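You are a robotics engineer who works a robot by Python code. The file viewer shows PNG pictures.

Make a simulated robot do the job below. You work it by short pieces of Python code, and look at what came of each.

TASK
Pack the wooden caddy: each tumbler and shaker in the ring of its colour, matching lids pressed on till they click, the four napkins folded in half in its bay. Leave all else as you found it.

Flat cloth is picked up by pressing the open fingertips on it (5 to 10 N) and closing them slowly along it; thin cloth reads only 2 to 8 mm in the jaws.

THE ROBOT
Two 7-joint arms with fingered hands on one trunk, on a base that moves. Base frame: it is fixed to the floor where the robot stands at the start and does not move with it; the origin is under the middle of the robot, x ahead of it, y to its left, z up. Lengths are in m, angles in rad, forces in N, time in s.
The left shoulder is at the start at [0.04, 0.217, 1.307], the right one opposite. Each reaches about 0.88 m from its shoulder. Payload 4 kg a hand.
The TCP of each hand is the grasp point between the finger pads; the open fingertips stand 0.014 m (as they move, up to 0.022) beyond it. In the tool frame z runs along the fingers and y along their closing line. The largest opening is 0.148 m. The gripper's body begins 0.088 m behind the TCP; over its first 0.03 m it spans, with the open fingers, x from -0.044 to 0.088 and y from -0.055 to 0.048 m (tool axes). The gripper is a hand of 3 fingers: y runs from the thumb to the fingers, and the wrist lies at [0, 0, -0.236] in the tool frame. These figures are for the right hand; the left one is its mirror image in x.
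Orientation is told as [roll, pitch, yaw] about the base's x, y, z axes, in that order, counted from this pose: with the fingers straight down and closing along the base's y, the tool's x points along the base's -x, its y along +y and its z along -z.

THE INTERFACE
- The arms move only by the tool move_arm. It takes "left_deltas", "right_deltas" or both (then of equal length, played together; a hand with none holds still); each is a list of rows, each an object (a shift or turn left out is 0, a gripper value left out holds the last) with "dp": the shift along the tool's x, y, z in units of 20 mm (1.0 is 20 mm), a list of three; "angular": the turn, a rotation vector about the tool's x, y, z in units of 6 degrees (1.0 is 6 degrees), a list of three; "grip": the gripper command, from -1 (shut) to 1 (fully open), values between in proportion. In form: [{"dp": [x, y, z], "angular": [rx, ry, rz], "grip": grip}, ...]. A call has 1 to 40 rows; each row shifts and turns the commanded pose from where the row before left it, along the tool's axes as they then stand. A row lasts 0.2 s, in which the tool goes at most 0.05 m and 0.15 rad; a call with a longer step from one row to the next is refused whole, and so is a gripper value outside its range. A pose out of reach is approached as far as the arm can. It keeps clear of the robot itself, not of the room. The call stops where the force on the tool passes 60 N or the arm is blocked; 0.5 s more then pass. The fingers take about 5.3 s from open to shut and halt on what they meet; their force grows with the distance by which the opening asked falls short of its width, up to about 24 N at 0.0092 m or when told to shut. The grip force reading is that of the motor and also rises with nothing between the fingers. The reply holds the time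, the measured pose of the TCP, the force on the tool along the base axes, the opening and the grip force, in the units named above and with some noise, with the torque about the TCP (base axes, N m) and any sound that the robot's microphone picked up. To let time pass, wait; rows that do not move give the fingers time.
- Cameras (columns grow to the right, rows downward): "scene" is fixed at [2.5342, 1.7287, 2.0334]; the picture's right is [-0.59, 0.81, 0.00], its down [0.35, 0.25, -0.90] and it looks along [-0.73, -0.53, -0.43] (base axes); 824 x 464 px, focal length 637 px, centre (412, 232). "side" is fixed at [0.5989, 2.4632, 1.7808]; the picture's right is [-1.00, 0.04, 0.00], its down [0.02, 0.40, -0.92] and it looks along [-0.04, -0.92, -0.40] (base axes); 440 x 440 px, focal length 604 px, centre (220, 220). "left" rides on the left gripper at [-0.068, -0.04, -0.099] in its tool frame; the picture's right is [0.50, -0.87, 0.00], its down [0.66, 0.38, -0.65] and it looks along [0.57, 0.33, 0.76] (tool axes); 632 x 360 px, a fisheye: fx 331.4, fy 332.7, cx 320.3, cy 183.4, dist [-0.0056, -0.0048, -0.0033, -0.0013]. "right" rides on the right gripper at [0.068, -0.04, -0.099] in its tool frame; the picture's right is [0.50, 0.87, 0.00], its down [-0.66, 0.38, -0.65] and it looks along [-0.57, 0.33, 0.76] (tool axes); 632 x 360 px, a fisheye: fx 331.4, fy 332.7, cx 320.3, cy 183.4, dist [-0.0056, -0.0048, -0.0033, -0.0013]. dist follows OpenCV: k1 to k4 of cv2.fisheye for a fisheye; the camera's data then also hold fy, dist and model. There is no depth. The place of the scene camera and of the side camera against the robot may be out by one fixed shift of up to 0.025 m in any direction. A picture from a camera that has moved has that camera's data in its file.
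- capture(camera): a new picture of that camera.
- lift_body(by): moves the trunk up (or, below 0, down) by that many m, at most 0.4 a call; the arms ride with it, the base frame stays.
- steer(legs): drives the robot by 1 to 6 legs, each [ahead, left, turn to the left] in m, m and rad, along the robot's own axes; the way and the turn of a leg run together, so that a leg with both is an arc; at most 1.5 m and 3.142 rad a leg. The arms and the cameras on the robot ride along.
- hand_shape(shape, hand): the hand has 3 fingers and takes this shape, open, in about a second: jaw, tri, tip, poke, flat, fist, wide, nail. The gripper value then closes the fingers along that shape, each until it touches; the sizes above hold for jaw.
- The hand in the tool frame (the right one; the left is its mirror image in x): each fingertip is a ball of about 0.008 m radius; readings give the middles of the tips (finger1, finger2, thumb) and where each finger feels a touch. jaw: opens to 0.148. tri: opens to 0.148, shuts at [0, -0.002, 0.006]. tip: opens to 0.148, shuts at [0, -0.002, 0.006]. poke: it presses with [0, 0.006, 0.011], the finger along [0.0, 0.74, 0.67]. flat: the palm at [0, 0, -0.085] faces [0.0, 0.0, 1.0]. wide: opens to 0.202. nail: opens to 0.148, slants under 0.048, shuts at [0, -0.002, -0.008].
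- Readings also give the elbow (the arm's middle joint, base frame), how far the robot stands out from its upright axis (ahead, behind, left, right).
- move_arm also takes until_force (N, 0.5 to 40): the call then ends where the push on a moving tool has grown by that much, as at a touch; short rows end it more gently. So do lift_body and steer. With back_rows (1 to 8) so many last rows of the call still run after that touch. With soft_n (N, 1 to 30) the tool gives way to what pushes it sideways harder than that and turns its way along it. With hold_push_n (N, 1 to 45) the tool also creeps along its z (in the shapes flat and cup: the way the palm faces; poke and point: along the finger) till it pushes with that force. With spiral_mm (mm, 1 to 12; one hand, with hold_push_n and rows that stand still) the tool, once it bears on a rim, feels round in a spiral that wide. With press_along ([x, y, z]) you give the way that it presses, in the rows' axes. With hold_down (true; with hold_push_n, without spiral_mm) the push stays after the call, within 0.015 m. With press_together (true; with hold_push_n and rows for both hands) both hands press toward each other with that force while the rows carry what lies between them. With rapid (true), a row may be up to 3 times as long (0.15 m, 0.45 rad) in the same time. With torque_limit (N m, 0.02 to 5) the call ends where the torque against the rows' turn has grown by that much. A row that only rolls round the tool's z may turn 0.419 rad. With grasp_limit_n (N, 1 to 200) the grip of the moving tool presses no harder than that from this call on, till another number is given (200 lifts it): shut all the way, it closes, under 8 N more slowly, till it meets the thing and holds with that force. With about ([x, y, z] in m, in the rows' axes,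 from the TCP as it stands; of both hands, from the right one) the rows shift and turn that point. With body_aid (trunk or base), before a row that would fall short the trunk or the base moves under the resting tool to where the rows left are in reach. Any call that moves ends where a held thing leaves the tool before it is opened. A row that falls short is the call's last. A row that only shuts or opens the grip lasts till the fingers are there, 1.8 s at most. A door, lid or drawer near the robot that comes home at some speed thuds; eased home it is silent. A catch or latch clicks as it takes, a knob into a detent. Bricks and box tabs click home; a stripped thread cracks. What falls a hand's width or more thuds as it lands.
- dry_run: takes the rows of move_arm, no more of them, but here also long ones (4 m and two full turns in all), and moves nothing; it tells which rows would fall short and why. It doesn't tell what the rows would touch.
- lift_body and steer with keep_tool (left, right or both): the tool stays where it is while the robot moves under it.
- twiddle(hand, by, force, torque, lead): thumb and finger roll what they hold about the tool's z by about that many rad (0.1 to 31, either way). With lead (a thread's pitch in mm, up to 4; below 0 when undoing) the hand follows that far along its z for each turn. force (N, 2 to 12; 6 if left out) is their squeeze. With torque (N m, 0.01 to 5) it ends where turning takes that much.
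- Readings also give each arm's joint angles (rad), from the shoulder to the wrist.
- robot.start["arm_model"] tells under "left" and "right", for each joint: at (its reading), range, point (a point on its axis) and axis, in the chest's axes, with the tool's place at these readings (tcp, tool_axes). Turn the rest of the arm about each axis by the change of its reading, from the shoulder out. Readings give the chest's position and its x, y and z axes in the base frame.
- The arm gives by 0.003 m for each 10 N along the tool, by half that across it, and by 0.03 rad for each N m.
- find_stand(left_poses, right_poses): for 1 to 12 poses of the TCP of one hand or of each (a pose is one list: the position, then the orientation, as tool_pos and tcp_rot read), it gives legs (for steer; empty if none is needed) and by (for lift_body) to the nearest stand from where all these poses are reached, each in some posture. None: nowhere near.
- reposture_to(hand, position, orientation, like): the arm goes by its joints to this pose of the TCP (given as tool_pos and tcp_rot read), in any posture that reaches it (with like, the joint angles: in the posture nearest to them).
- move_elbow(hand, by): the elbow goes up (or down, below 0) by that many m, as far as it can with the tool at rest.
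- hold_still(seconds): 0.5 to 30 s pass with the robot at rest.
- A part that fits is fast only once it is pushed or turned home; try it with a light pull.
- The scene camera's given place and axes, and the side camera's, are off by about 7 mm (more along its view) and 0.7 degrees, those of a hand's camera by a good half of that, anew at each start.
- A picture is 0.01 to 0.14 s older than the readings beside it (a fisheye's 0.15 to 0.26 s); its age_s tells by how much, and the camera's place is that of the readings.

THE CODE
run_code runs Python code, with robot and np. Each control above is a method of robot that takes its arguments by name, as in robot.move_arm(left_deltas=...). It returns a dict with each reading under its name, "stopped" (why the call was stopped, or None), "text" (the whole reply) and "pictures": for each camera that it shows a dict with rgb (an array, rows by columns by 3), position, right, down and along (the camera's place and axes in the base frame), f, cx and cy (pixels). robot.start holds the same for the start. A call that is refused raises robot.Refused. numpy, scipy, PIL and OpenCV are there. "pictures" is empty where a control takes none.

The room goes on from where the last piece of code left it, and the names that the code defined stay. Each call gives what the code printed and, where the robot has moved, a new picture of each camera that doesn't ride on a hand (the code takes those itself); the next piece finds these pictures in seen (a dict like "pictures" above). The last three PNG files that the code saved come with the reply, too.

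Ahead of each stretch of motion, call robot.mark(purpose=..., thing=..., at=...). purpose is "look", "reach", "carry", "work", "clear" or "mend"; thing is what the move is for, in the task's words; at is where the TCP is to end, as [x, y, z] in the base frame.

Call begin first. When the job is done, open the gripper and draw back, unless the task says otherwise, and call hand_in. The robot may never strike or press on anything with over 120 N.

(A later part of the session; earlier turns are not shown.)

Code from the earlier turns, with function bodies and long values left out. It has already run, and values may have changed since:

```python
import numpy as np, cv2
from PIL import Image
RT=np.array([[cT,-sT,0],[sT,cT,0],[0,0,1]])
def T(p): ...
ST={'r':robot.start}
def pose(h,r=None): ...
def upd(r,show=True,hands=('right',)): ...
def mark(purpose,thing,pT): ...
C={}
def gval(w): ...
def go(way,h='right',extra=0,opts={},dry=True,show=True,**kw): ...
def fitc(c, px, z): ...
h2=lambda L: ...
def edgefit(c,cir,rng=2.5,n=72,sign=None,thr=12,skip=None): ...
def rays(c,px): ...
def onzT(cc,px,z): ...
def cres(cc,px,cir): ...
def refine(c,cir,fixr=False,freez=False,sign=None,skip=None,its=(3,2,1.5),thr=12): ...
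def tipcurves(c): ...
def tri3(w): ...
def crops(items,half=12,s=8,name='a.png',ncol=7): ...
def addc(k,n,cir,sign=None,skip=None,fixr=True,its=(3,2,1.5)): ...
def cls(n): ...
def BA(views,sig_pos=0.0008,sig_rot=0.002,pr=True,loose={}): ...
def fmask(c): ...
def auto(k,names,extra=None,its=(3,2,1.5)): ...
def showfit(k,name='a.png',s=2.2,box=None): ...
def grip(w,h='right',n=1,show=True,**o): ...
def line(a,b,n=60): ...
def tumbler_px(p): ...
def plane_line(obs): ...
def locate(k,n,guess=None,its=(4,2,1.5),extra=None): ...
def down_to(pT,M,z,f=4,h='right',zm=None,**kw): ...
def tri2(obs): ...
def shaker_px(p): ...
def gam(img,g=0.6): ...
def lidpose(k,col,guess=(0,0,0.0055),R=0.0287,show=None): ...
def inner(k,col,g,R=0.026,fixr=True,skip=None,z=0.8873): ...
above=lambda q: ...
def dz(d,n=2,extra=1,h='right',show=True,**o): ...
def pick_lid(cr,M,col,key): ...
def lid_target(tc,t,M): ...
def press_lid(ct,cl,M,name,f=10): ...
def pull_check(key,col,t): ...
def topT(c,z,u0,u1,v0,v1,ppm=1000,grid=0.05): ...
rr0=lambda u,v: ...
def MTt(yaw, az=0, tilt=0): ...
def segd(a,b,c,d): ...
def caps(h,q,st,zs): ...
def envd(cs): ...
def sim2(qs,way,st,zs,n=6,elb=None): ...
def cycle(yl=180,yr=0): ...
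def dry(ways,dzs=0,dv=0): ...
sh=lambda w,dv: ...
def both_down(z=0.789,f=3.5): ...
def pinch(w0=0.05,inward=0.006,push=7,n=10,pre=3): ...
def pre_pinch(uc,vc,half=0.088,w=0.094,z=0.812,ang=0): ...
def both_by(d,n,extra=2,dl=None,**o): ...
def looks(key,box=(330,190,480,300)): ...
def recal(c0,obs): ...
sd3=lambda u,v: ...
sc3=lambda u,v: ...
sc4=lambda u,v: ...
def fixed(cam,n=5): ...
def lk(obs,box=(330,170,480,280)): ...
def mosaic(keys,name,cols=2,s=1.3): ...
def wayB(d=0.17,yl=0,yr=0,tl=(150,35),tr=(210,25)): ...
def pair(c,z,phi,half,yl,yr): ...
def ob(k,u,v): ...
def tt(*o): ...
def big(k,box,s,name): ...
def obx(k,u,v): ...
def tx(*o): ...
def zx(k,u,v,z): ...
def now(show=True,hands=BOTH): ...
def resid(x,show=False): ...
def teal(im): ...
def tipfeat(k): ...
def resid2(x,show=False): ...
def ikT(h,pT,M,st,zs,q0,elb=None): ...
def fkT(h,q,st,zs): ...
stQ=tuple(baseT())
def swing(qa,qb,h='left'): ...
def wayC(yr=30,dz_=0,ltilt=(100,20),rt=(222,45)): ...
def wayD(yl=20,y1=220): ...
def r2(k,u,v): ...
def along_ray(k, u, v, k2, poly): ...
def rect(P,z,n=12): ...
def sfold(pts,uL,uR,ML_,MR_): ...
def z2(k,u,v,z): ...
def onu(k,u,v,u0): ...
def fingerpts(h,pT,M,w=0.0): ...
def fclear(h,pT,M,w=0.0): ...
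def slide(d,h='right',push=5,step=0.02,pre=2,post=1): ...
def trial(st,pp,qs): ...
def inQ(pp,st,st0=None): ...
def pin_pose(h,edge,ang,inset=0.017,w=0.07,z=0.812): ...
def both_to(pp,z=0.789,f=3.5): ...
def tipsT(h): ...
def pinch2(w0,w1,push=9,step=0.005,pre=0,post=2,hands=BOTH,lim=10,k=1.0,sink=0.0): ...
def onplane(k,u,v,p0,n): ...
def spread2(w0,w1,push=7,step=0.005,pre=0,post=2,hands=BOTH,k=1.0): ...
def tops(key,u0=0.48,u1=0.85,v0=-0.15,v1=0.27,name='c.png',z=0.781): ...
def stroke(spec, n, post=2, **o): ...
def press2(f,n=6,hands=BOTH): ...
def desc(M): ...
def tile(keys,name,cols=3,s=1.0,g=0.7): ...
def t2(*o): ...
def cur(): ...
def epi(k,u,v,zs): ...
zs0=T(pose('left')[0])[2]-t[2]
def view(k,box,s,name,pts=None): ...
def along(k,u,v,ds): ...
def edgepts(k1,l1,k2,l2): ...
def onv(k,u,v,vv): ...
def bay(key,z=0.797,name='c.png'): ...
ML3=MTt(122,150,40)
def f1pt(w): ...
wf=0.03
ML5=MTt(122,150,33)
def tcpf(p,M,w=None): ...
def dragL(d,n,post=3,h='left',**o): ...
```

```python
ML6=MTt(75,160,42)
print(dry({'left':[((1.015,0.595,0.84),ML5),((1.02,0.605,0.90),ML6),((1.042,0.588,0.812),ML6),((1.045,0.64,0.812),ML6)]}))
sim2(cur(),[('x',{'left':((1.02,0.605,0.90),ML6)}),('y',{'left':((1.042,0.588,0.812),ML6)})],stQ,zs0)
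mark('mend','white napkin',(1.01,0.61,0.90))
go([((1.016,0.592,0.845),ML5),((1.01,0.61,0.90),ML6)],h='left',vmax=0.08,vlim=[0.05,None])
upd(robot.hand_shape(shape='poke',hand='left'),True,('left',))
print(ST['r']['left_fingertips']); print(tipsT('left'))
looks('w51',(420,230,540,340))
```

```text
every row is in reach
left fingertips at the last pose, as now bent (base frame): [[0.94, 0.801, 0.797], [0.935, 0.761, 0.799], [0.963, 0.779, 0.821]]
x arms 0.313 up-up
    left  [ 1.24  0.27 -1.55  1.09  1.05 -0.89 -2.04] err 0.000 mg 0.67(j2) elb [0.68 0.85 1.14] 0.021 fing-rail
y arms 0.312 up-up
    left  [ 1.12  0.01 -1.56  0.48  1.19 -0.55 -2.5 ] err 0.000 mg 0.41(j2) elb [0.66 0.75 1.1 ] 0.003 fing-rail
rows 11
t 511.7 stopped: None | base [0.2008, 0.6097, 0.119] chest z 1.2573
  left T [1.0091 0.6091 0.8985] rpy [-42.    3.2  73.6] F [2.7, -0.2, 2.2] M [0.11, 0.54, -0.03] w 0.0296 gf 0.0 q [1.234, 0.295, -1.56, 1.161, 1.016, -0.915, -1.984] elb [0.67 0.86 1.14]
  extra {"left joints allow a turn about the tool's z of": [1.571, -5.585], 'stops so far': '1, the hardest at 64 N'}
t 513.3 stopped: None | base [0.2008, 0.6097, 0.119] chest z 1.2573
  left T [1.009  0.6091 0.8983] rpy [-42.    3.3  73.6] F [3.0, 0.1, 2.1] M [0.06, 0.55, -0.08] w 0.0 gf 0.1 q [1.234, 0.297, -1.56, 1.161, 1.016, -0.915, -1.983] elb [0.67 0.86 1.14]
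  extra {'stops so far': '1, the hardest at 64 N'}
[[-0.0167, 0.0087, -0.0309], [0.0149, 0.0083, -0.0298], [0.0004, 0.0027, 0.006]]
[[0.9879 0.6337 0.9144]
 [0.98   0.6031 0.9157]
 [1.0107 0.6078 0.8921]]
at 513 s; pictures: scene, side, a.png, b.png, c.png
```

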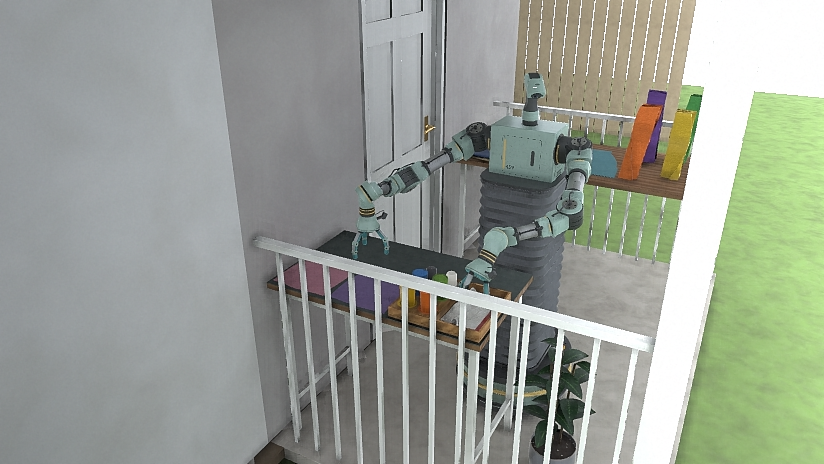

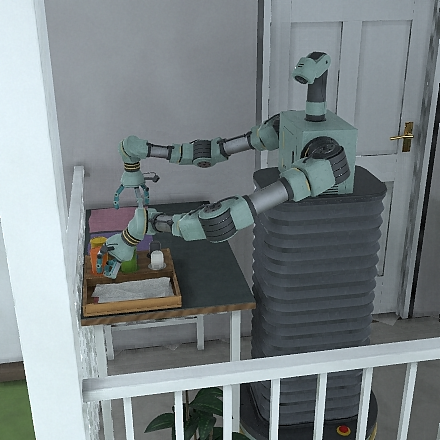

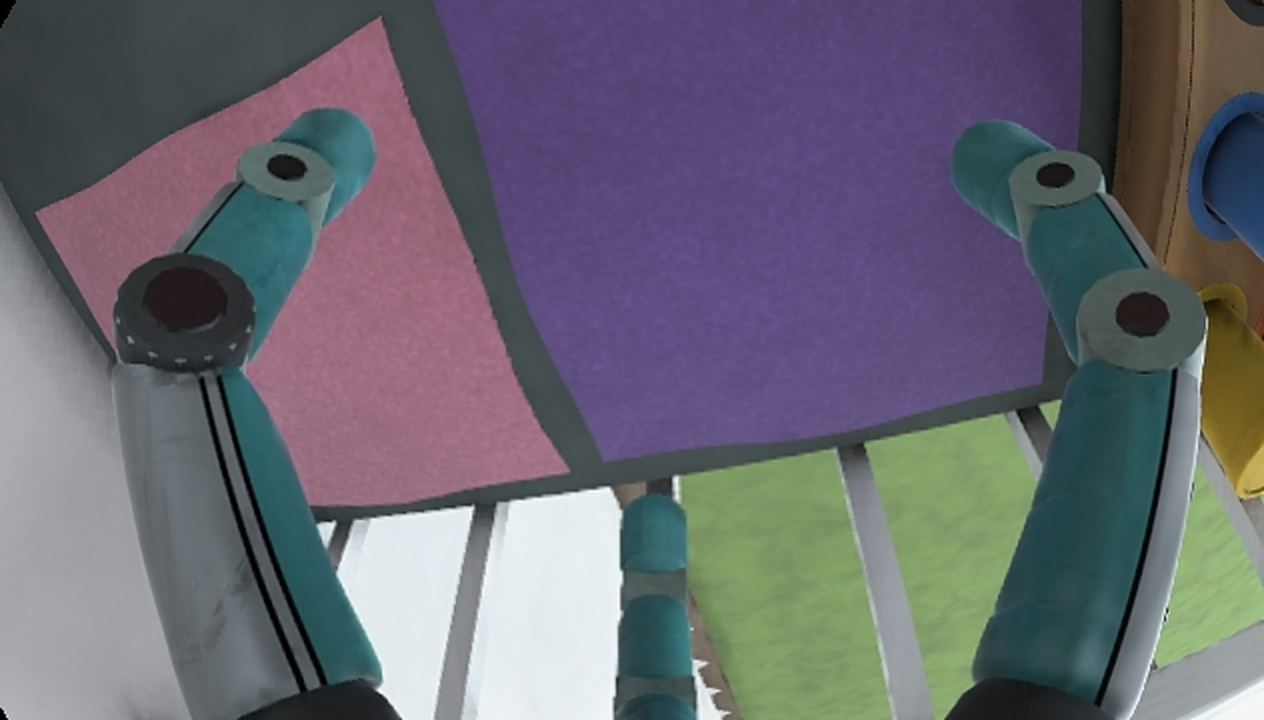

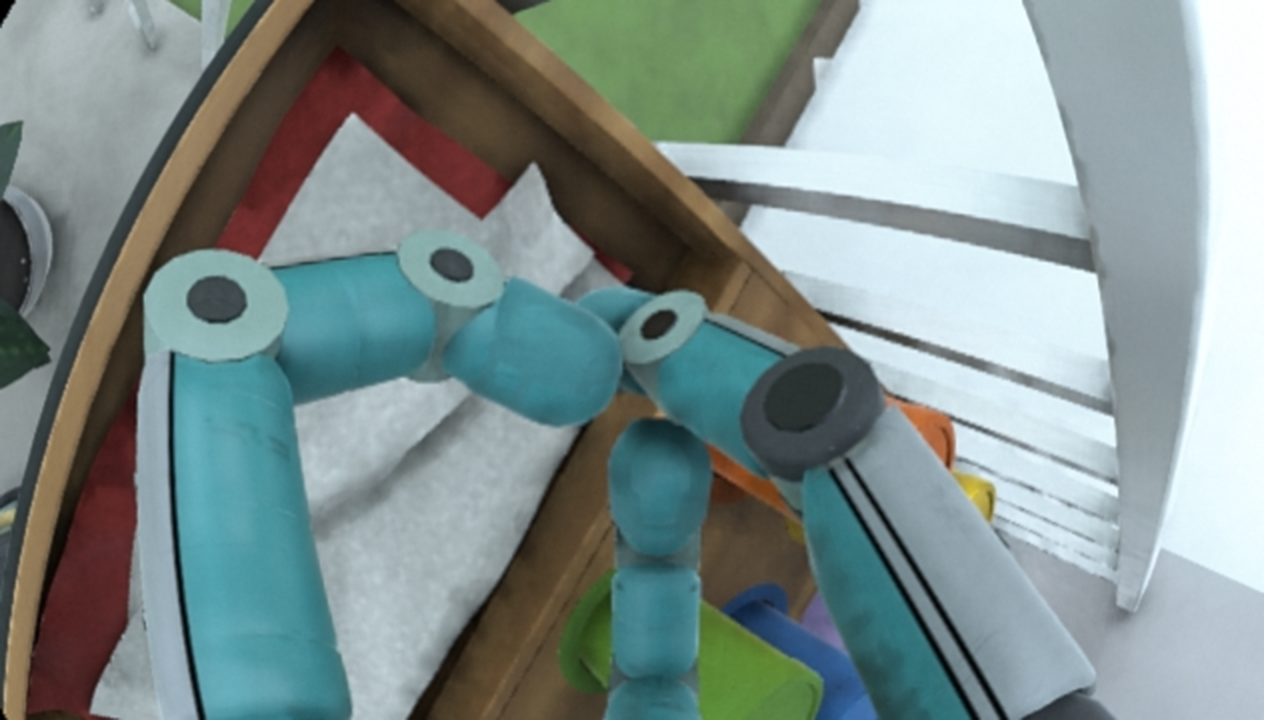

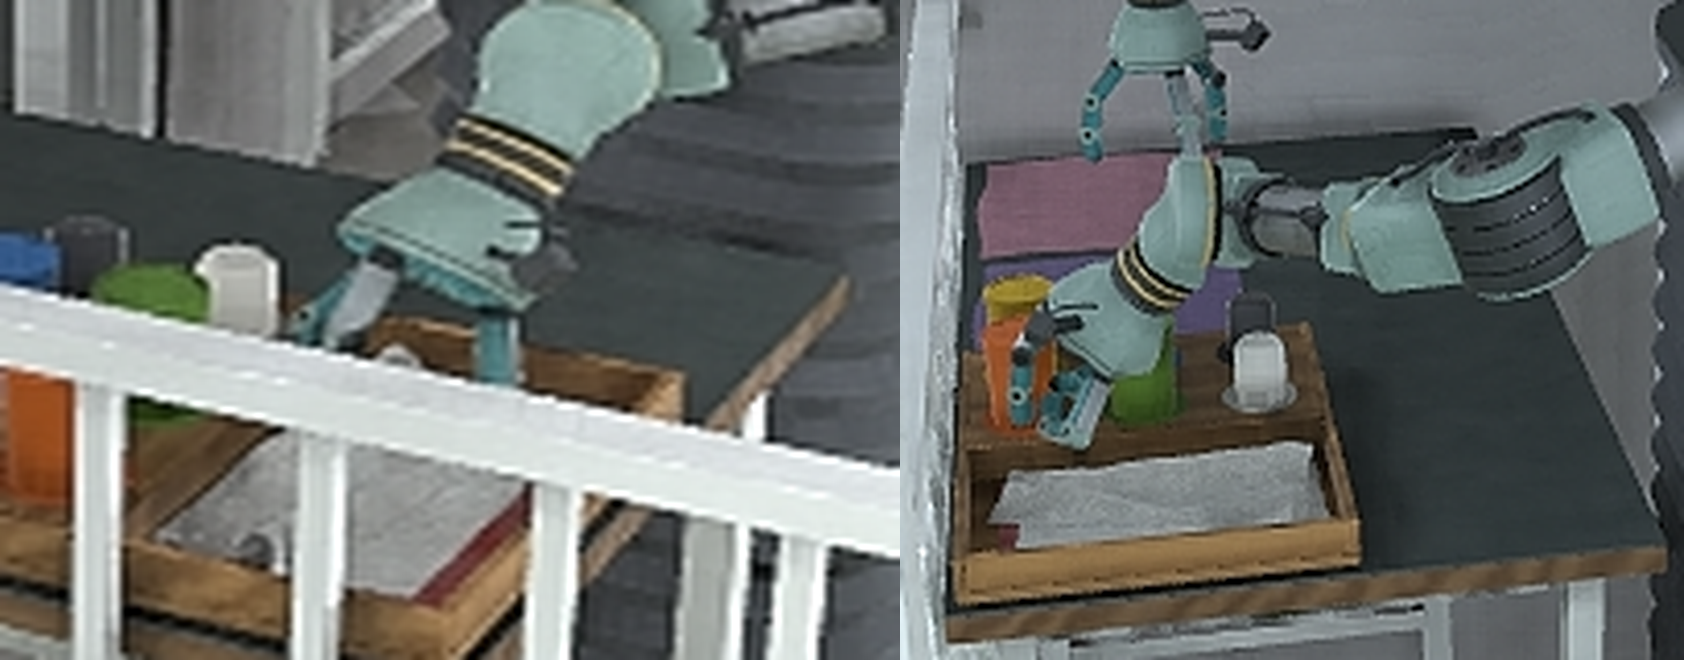

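```python
view('w51l',(20,10,340,360),4,'b.png')
a=topT(C['w51l'],0.797,0.74,1.09,0.49,0.72,3000,0.05); Image.fromarray(a).save('a.png'); bay('w51')
```

```text
at 513 s; pictures: b.png, a.png, c.png
```

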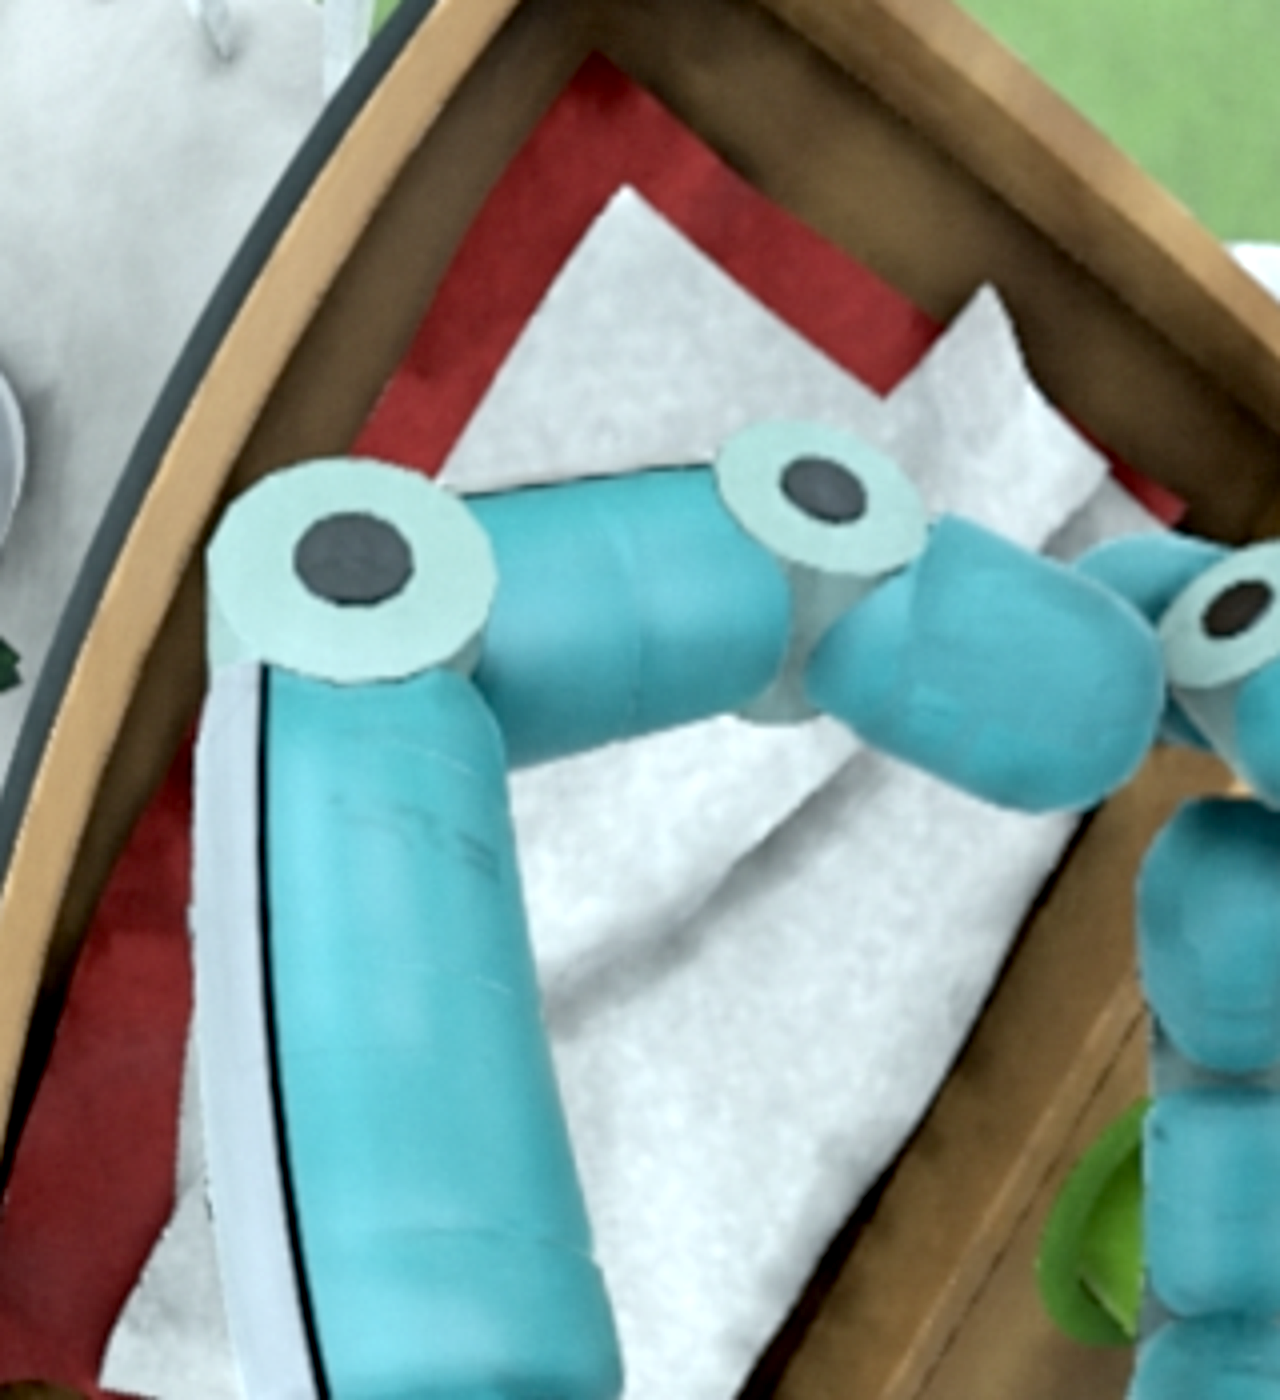

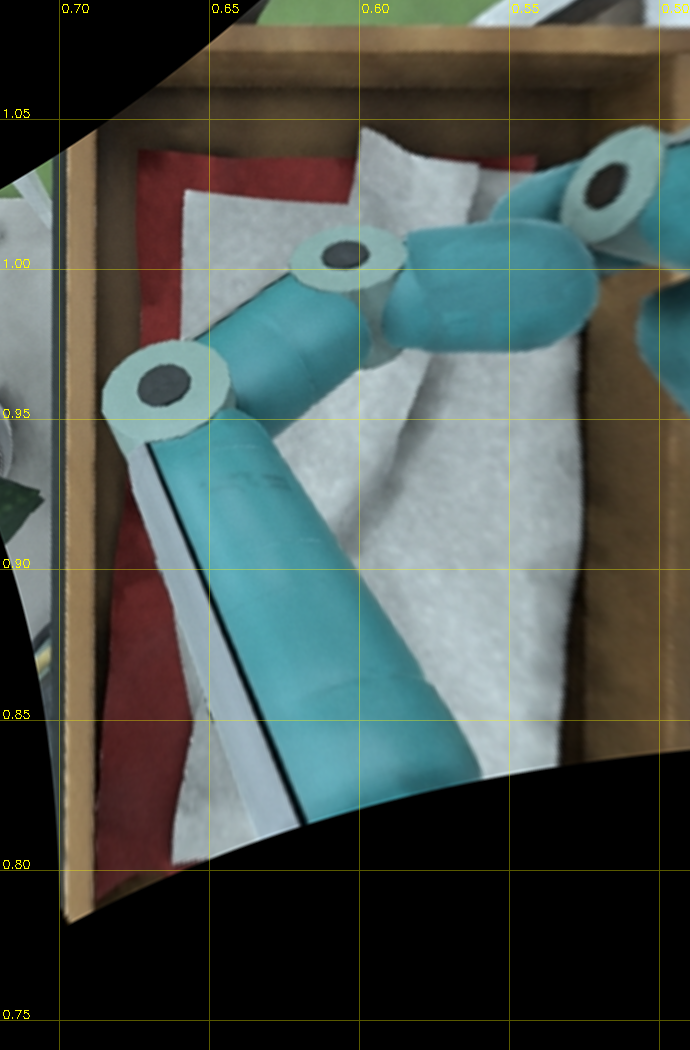

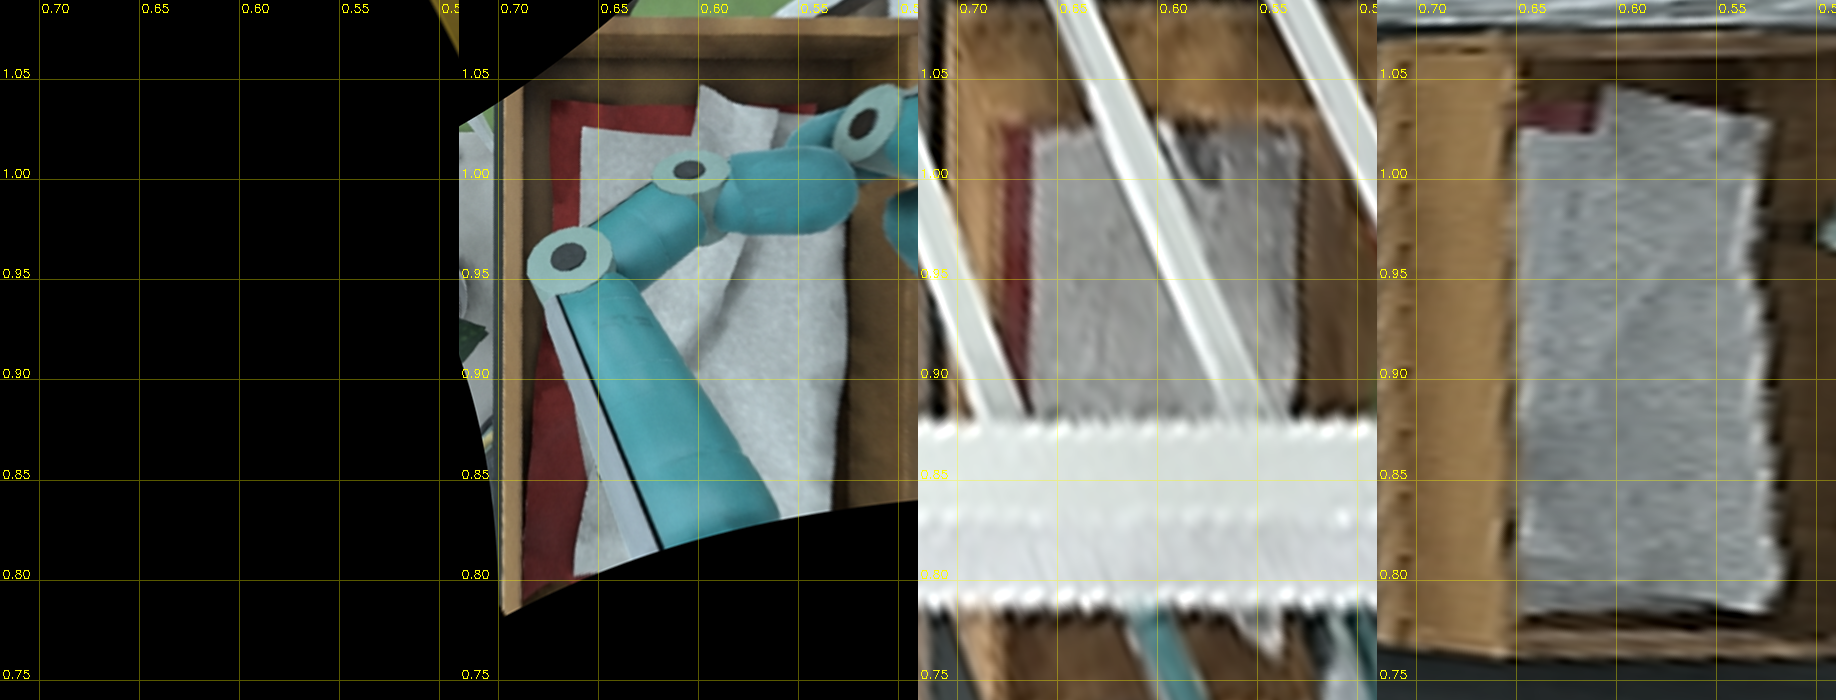

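```python
M7=MTt(150,148,36)
ST7=[((0.985,0.563,0.845),0.05),((0.985,0.563,0.806),0.05),((0.989,0.580,0.806),0.05),((0.997,0.595,0.805),0.014)]
for p_,w in ST7:
    t_=tcpf(p_,M7,w); print(np.round(t_,3),fclear('left',t_,M7,w),np.round(fingerpts('left',t_,M7,w)[[0,4,15,30]],3).tolist())
for M_ in (MTt(120,152,38),M7):
  for p_ in [(0.96,0.63,0.93),(0.97,0.62,0.92)]: print(fclear('left',p_,M_,0.148))
print(dry({'left':[((0.97,0.62,0.92),MTt(120,152,38))]+[(tcpf(p_,M7,w),M7) for p_,w in ST7]+[((1.008,0.625,0.835),M7)]}))
```

```text
[1.01  0.568 0.866] [(0.0182, 'cup'), (0.032, 'rail')] [[0.985, 0.563, 0.845], [0.963, 0.567, 0.85], [1.025, 0.54, 0.879], [1.03, 0.594, 0.861]]
[1.01  0.568 0.827] [(0.0065, 'floor'), (0.0155, 'deck')] [[0.985, 0.563, 0.806], [0.963, 0.567, 0.811], [1.025, 0.54, 0.84], [1.03, 0.594, 0.822]]
[1.014 0.585 0.827] [(0.0065, 'floor'), (0.0184, 'far')] [[0.989, 0.58, 0.806], [0.967, 0.584, 0.811], [1.029, 0.557, 0.84], [1.034, 0.611, 0.822]]
[1.007 0.598 0.817] [(0.0055, 'floor'), (0.0335, 'far')] [[0.997, 0.595, 0.805], [0.973, 0.598, 0.808], [1.015, 0.585, 0.82], [1.018, 0.609, 0.812]]
[(0.0364, 'rail'), (0.0516, 'outer')]
[(0.0264, 'rail'), (0.0488, 'outer')]
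[(0.058, 'rail'), (0.0821, 'cup')]
[(0.048, 'rail'), (0.0666, 'cup')]
every row is in reach
left fingertips at the last pose, as now bent (base frame): [[0.877, 0.766, 0.851], [0.901, 0.756, 0.868], [0.911, 0.759, 0.83]]
at 513 s; pictures: scene, side
```

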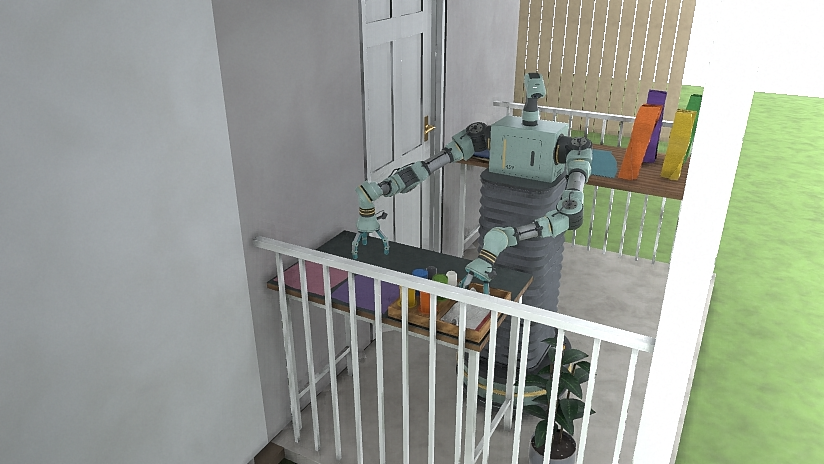

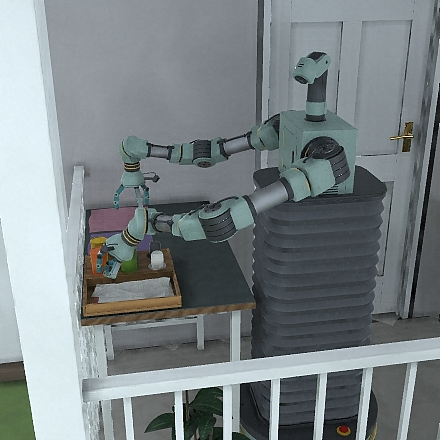

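```python
mark('mend','white napkin',tcpf(ST7[2][0],M7,0.05))
go([((0.978,0.61,0.915),M7)],h='left',vmax=0.1,wmax=0.6,show=False)
upd(robot.hand_shape(shape='jaw',hand='left'),False,('left',))
upd(robot.move_arm(left_deltas=[{'grip':gval(0.05)}]),True,('left',))
go([((0.992,0.59,0.895),M7,0.05),(tcpf(ST7[0][0],M7,0.05),M7)],h='left',vmax=0.04)
assert abs(ST['r']['left_width']-0.05)<0.004
go([(tcpf(ST7[1][0],M7,0.05),M7)],h='left',vmax=0.05,show=False)
go([(tcpf(ST7[2][0],M7,0.05),M7)],h='left',vmax=0.03,extra=3)
print(tipsT('left'))
looks('w52',(420,230,540,340)); view('w52l',(20,0,500,300),3,'b.png'); bay('w52')
```

```text
t 520.0 stopped: None | base [0.2008, 0.6097, 0.119] chest z 1.2573
  left T [0.9784 0.6103 0.9148] rpy [  1.5  35.9 150.6] F [2.4, 0.2, 0.9] M [0.04, 0.37, -0.1] w 0.0488 gf 0.1 q [1.143, 0.342, -1.274, 1.248, 1.239, -1.145, -0.848] elb [0.66 0.88 1.12]
  extra {'left_mean force': [2.47, 0.02, 1.16], 'right_mean force': [0.67, 0.86, 0.16], "left joints allow a turn about the tool's z of": [2.269, -4.538], 'stops so far': '1, the hardest at 64 N'}
rows 10
t 522.5 stopped: None | base [0.2008, 0.6097, 0.119] chest z 1.2573
  left T [1.0102 0.5673 0.8667] rpy [  1.5  35.9 150.6] F [2.4, 0.5, 1.5] M [0.01, 0.42, -0.12] w 0.0492 gf 0.0 q [1.124, 0.122, -1.267, 0.843, 1.222, -0.965, -1.082] elb [0.66 0.8  1.11]
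  extra {"left joints allow a turn about the tool's z of": [1.92, -4.712], 'stops so far': '1, the hardest at 64 N'}
rows 7
t 525.5 stopped: None | base [0.2008, 0.6097, 0.119] chest z 1.2573
  left T [1.0144 0.5851 0.8267] rpy [  1.8  36.2 150.8] F [2.5, 0.1, 1.5] M [0.07, 0.43, -0.11] w 0.0492 gf 0.0 q [1.075, 0.094, -1.243, 0.689, 1.241, -0.843, -1.265] elb [0.66 0.79 1.09]
  extra {'left_mean force': [2.48, -0.1, 1.51], 'right_mean force': [0.63, 0.79, 0.1], "left joints allow a turn about the tool's z of": [1.745, -4.538], 'stops so far': '1, the hardest at 64 N'}
[[0.9884 0.5809 0.8045]
 [1.029  0.5573 0.8399]
 [1.0338 0.612  0.8214]]
at 526 s; pictures: scene, side, a.png, b.png, c.png
```

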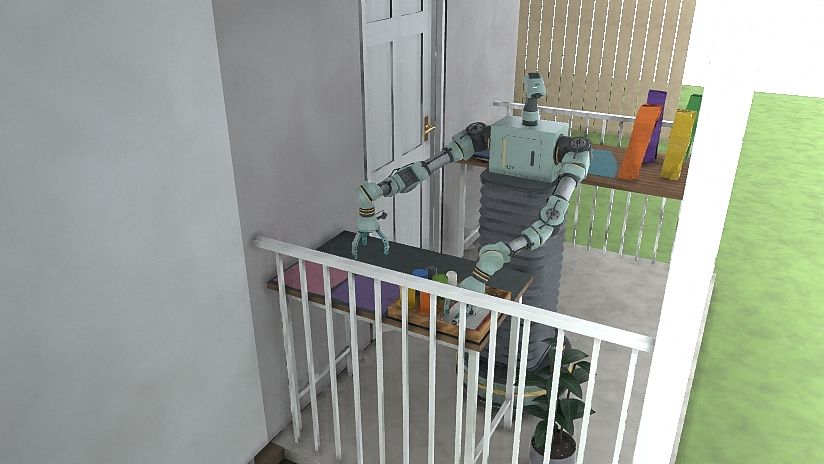

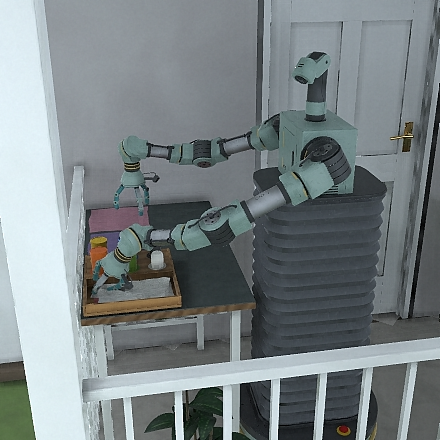

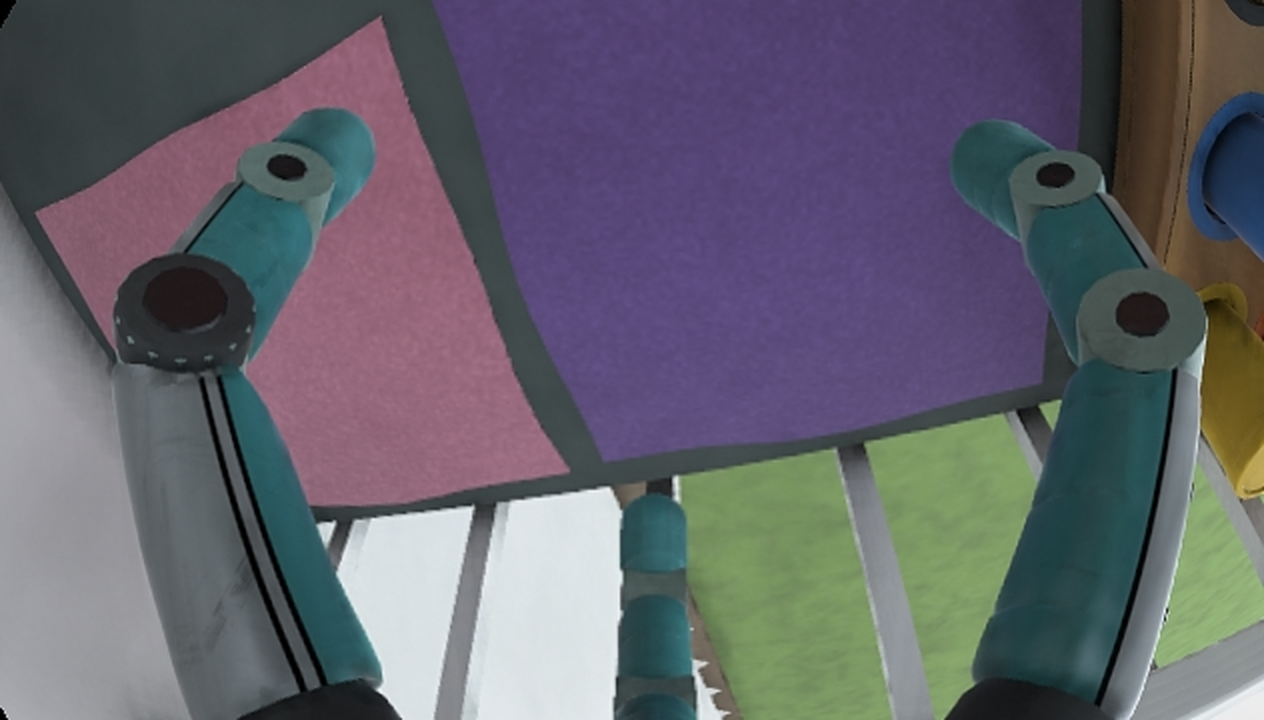

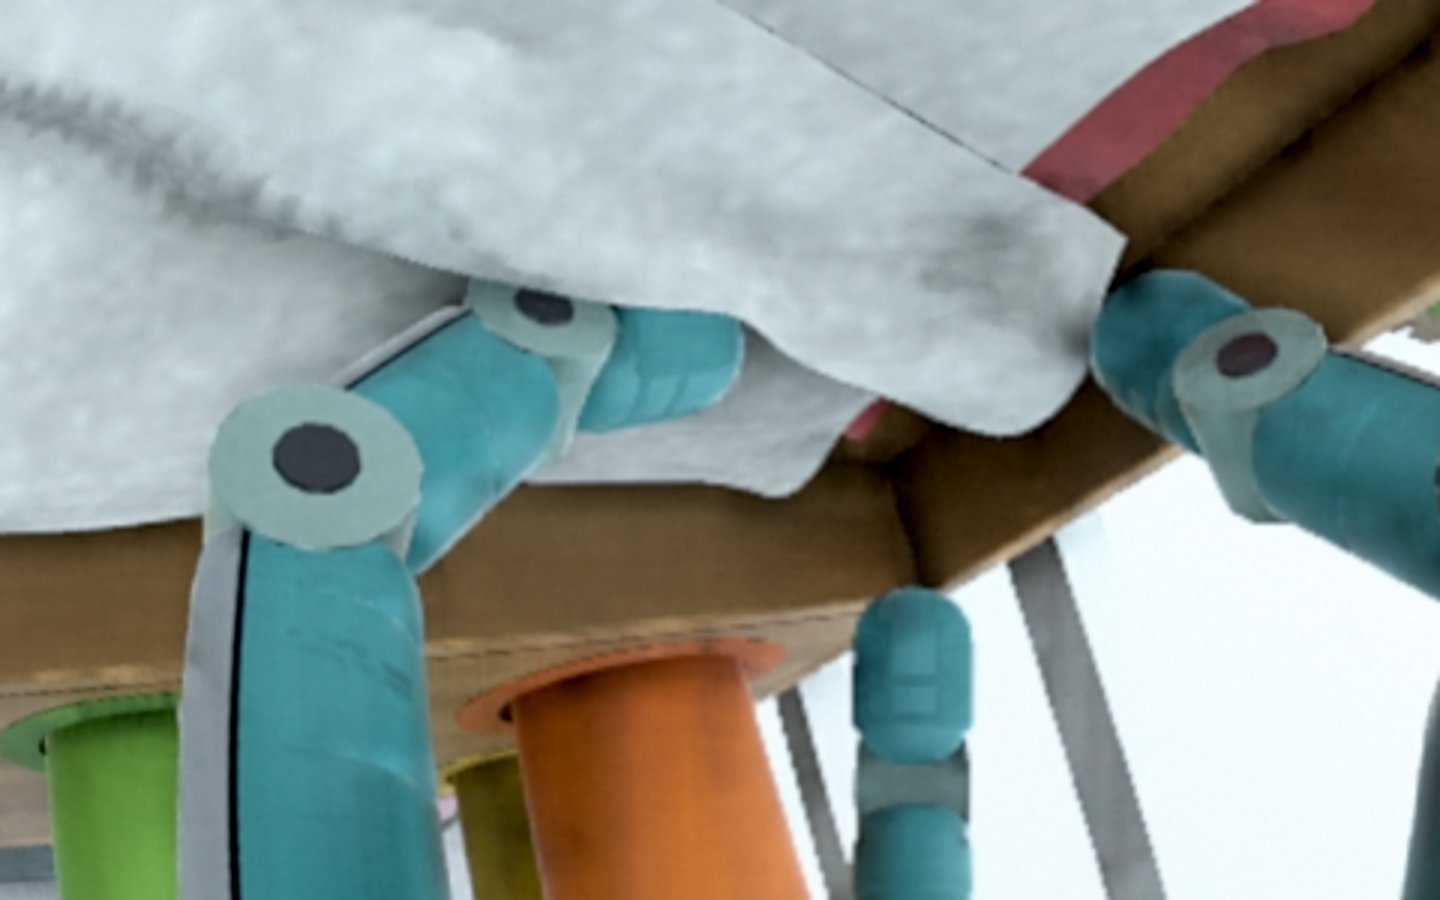

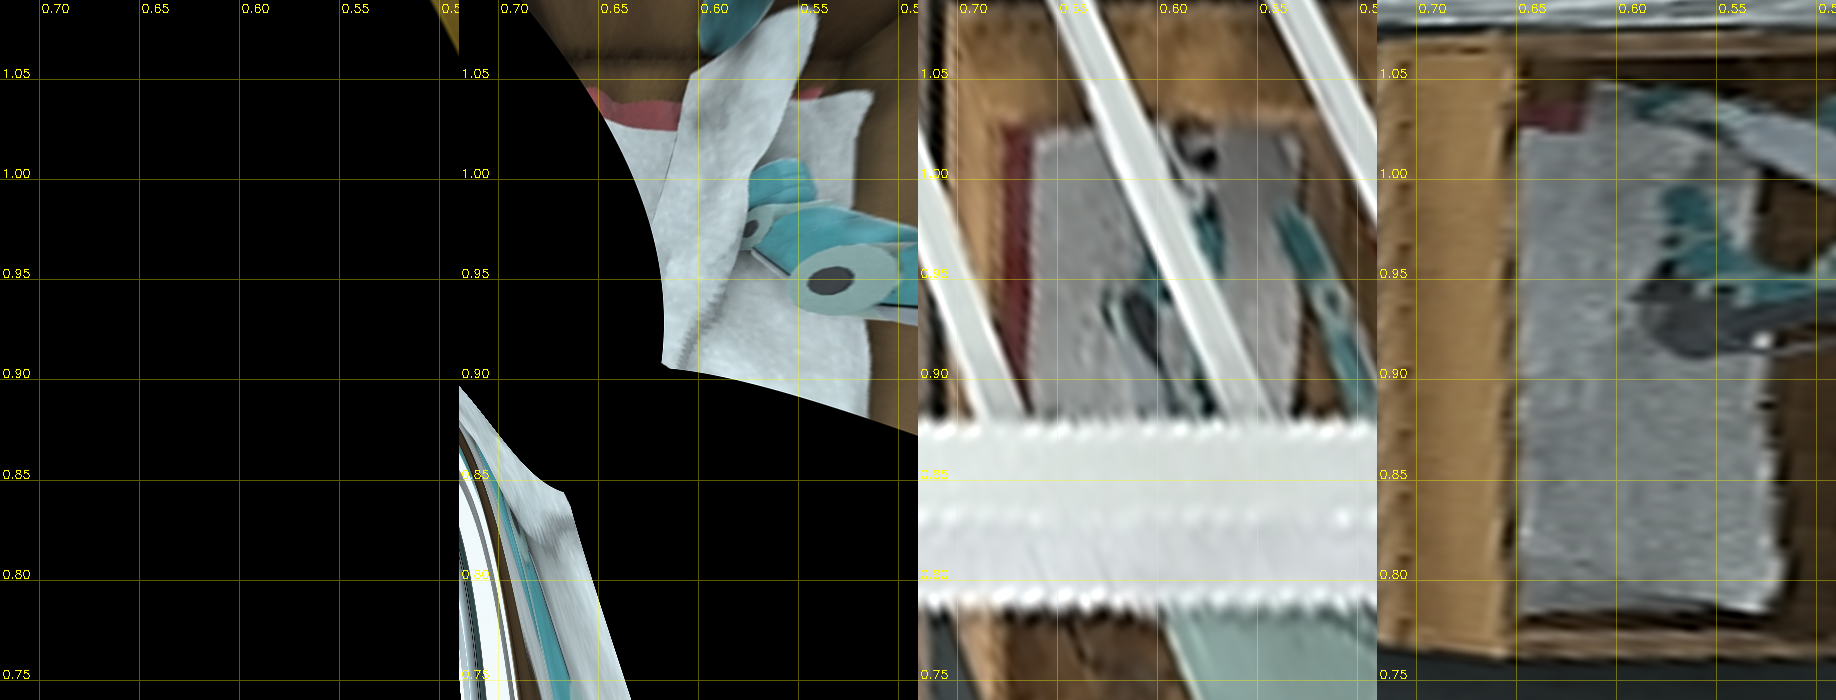

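```python
mark('mend','white napkin',tcpf((0.99,0.596,0.806),M7,0.05))
dragL((0.001,0.015,0.0003),2)
print(tipsT('left'))
looks('w53',(420,230,540,340)); view('w53l',(20,0,500,300),3,'b.png'); bay('w53')
```

```text
t 526.6 stopped: None | base [0.2008, 0.6097, 0.119] chest z 1.2573
  left T [1.0157 0.6    0.8277] rpy [  1.8  36.2 150.8] F [1.8, 0.2, 1.3] M [0.03, 0.31, -0.09] w 0.0492 gf 0.1 q [1.072, 0.127, -1.232, 0.717, 1.255, -0.85, -1.279] elb [0.66 0.8  1.09]
  extra {'left_mean force': [2.31, 0.03, 1.37], 'right_mean force': [0.59, 0.84, 0.09], "left joints allow a turn about the tool's z of": [1.745, -4.538], 'stops so far': '1, the hardest at 64 N'}
[[0.9896 0.5958 0.8055]
 [1.0302 0.5722 0.8409]
 [1.035  0.6269 0.8224]]
at 527 s; pictures: scene, side, a.png, b.png, c.png
```

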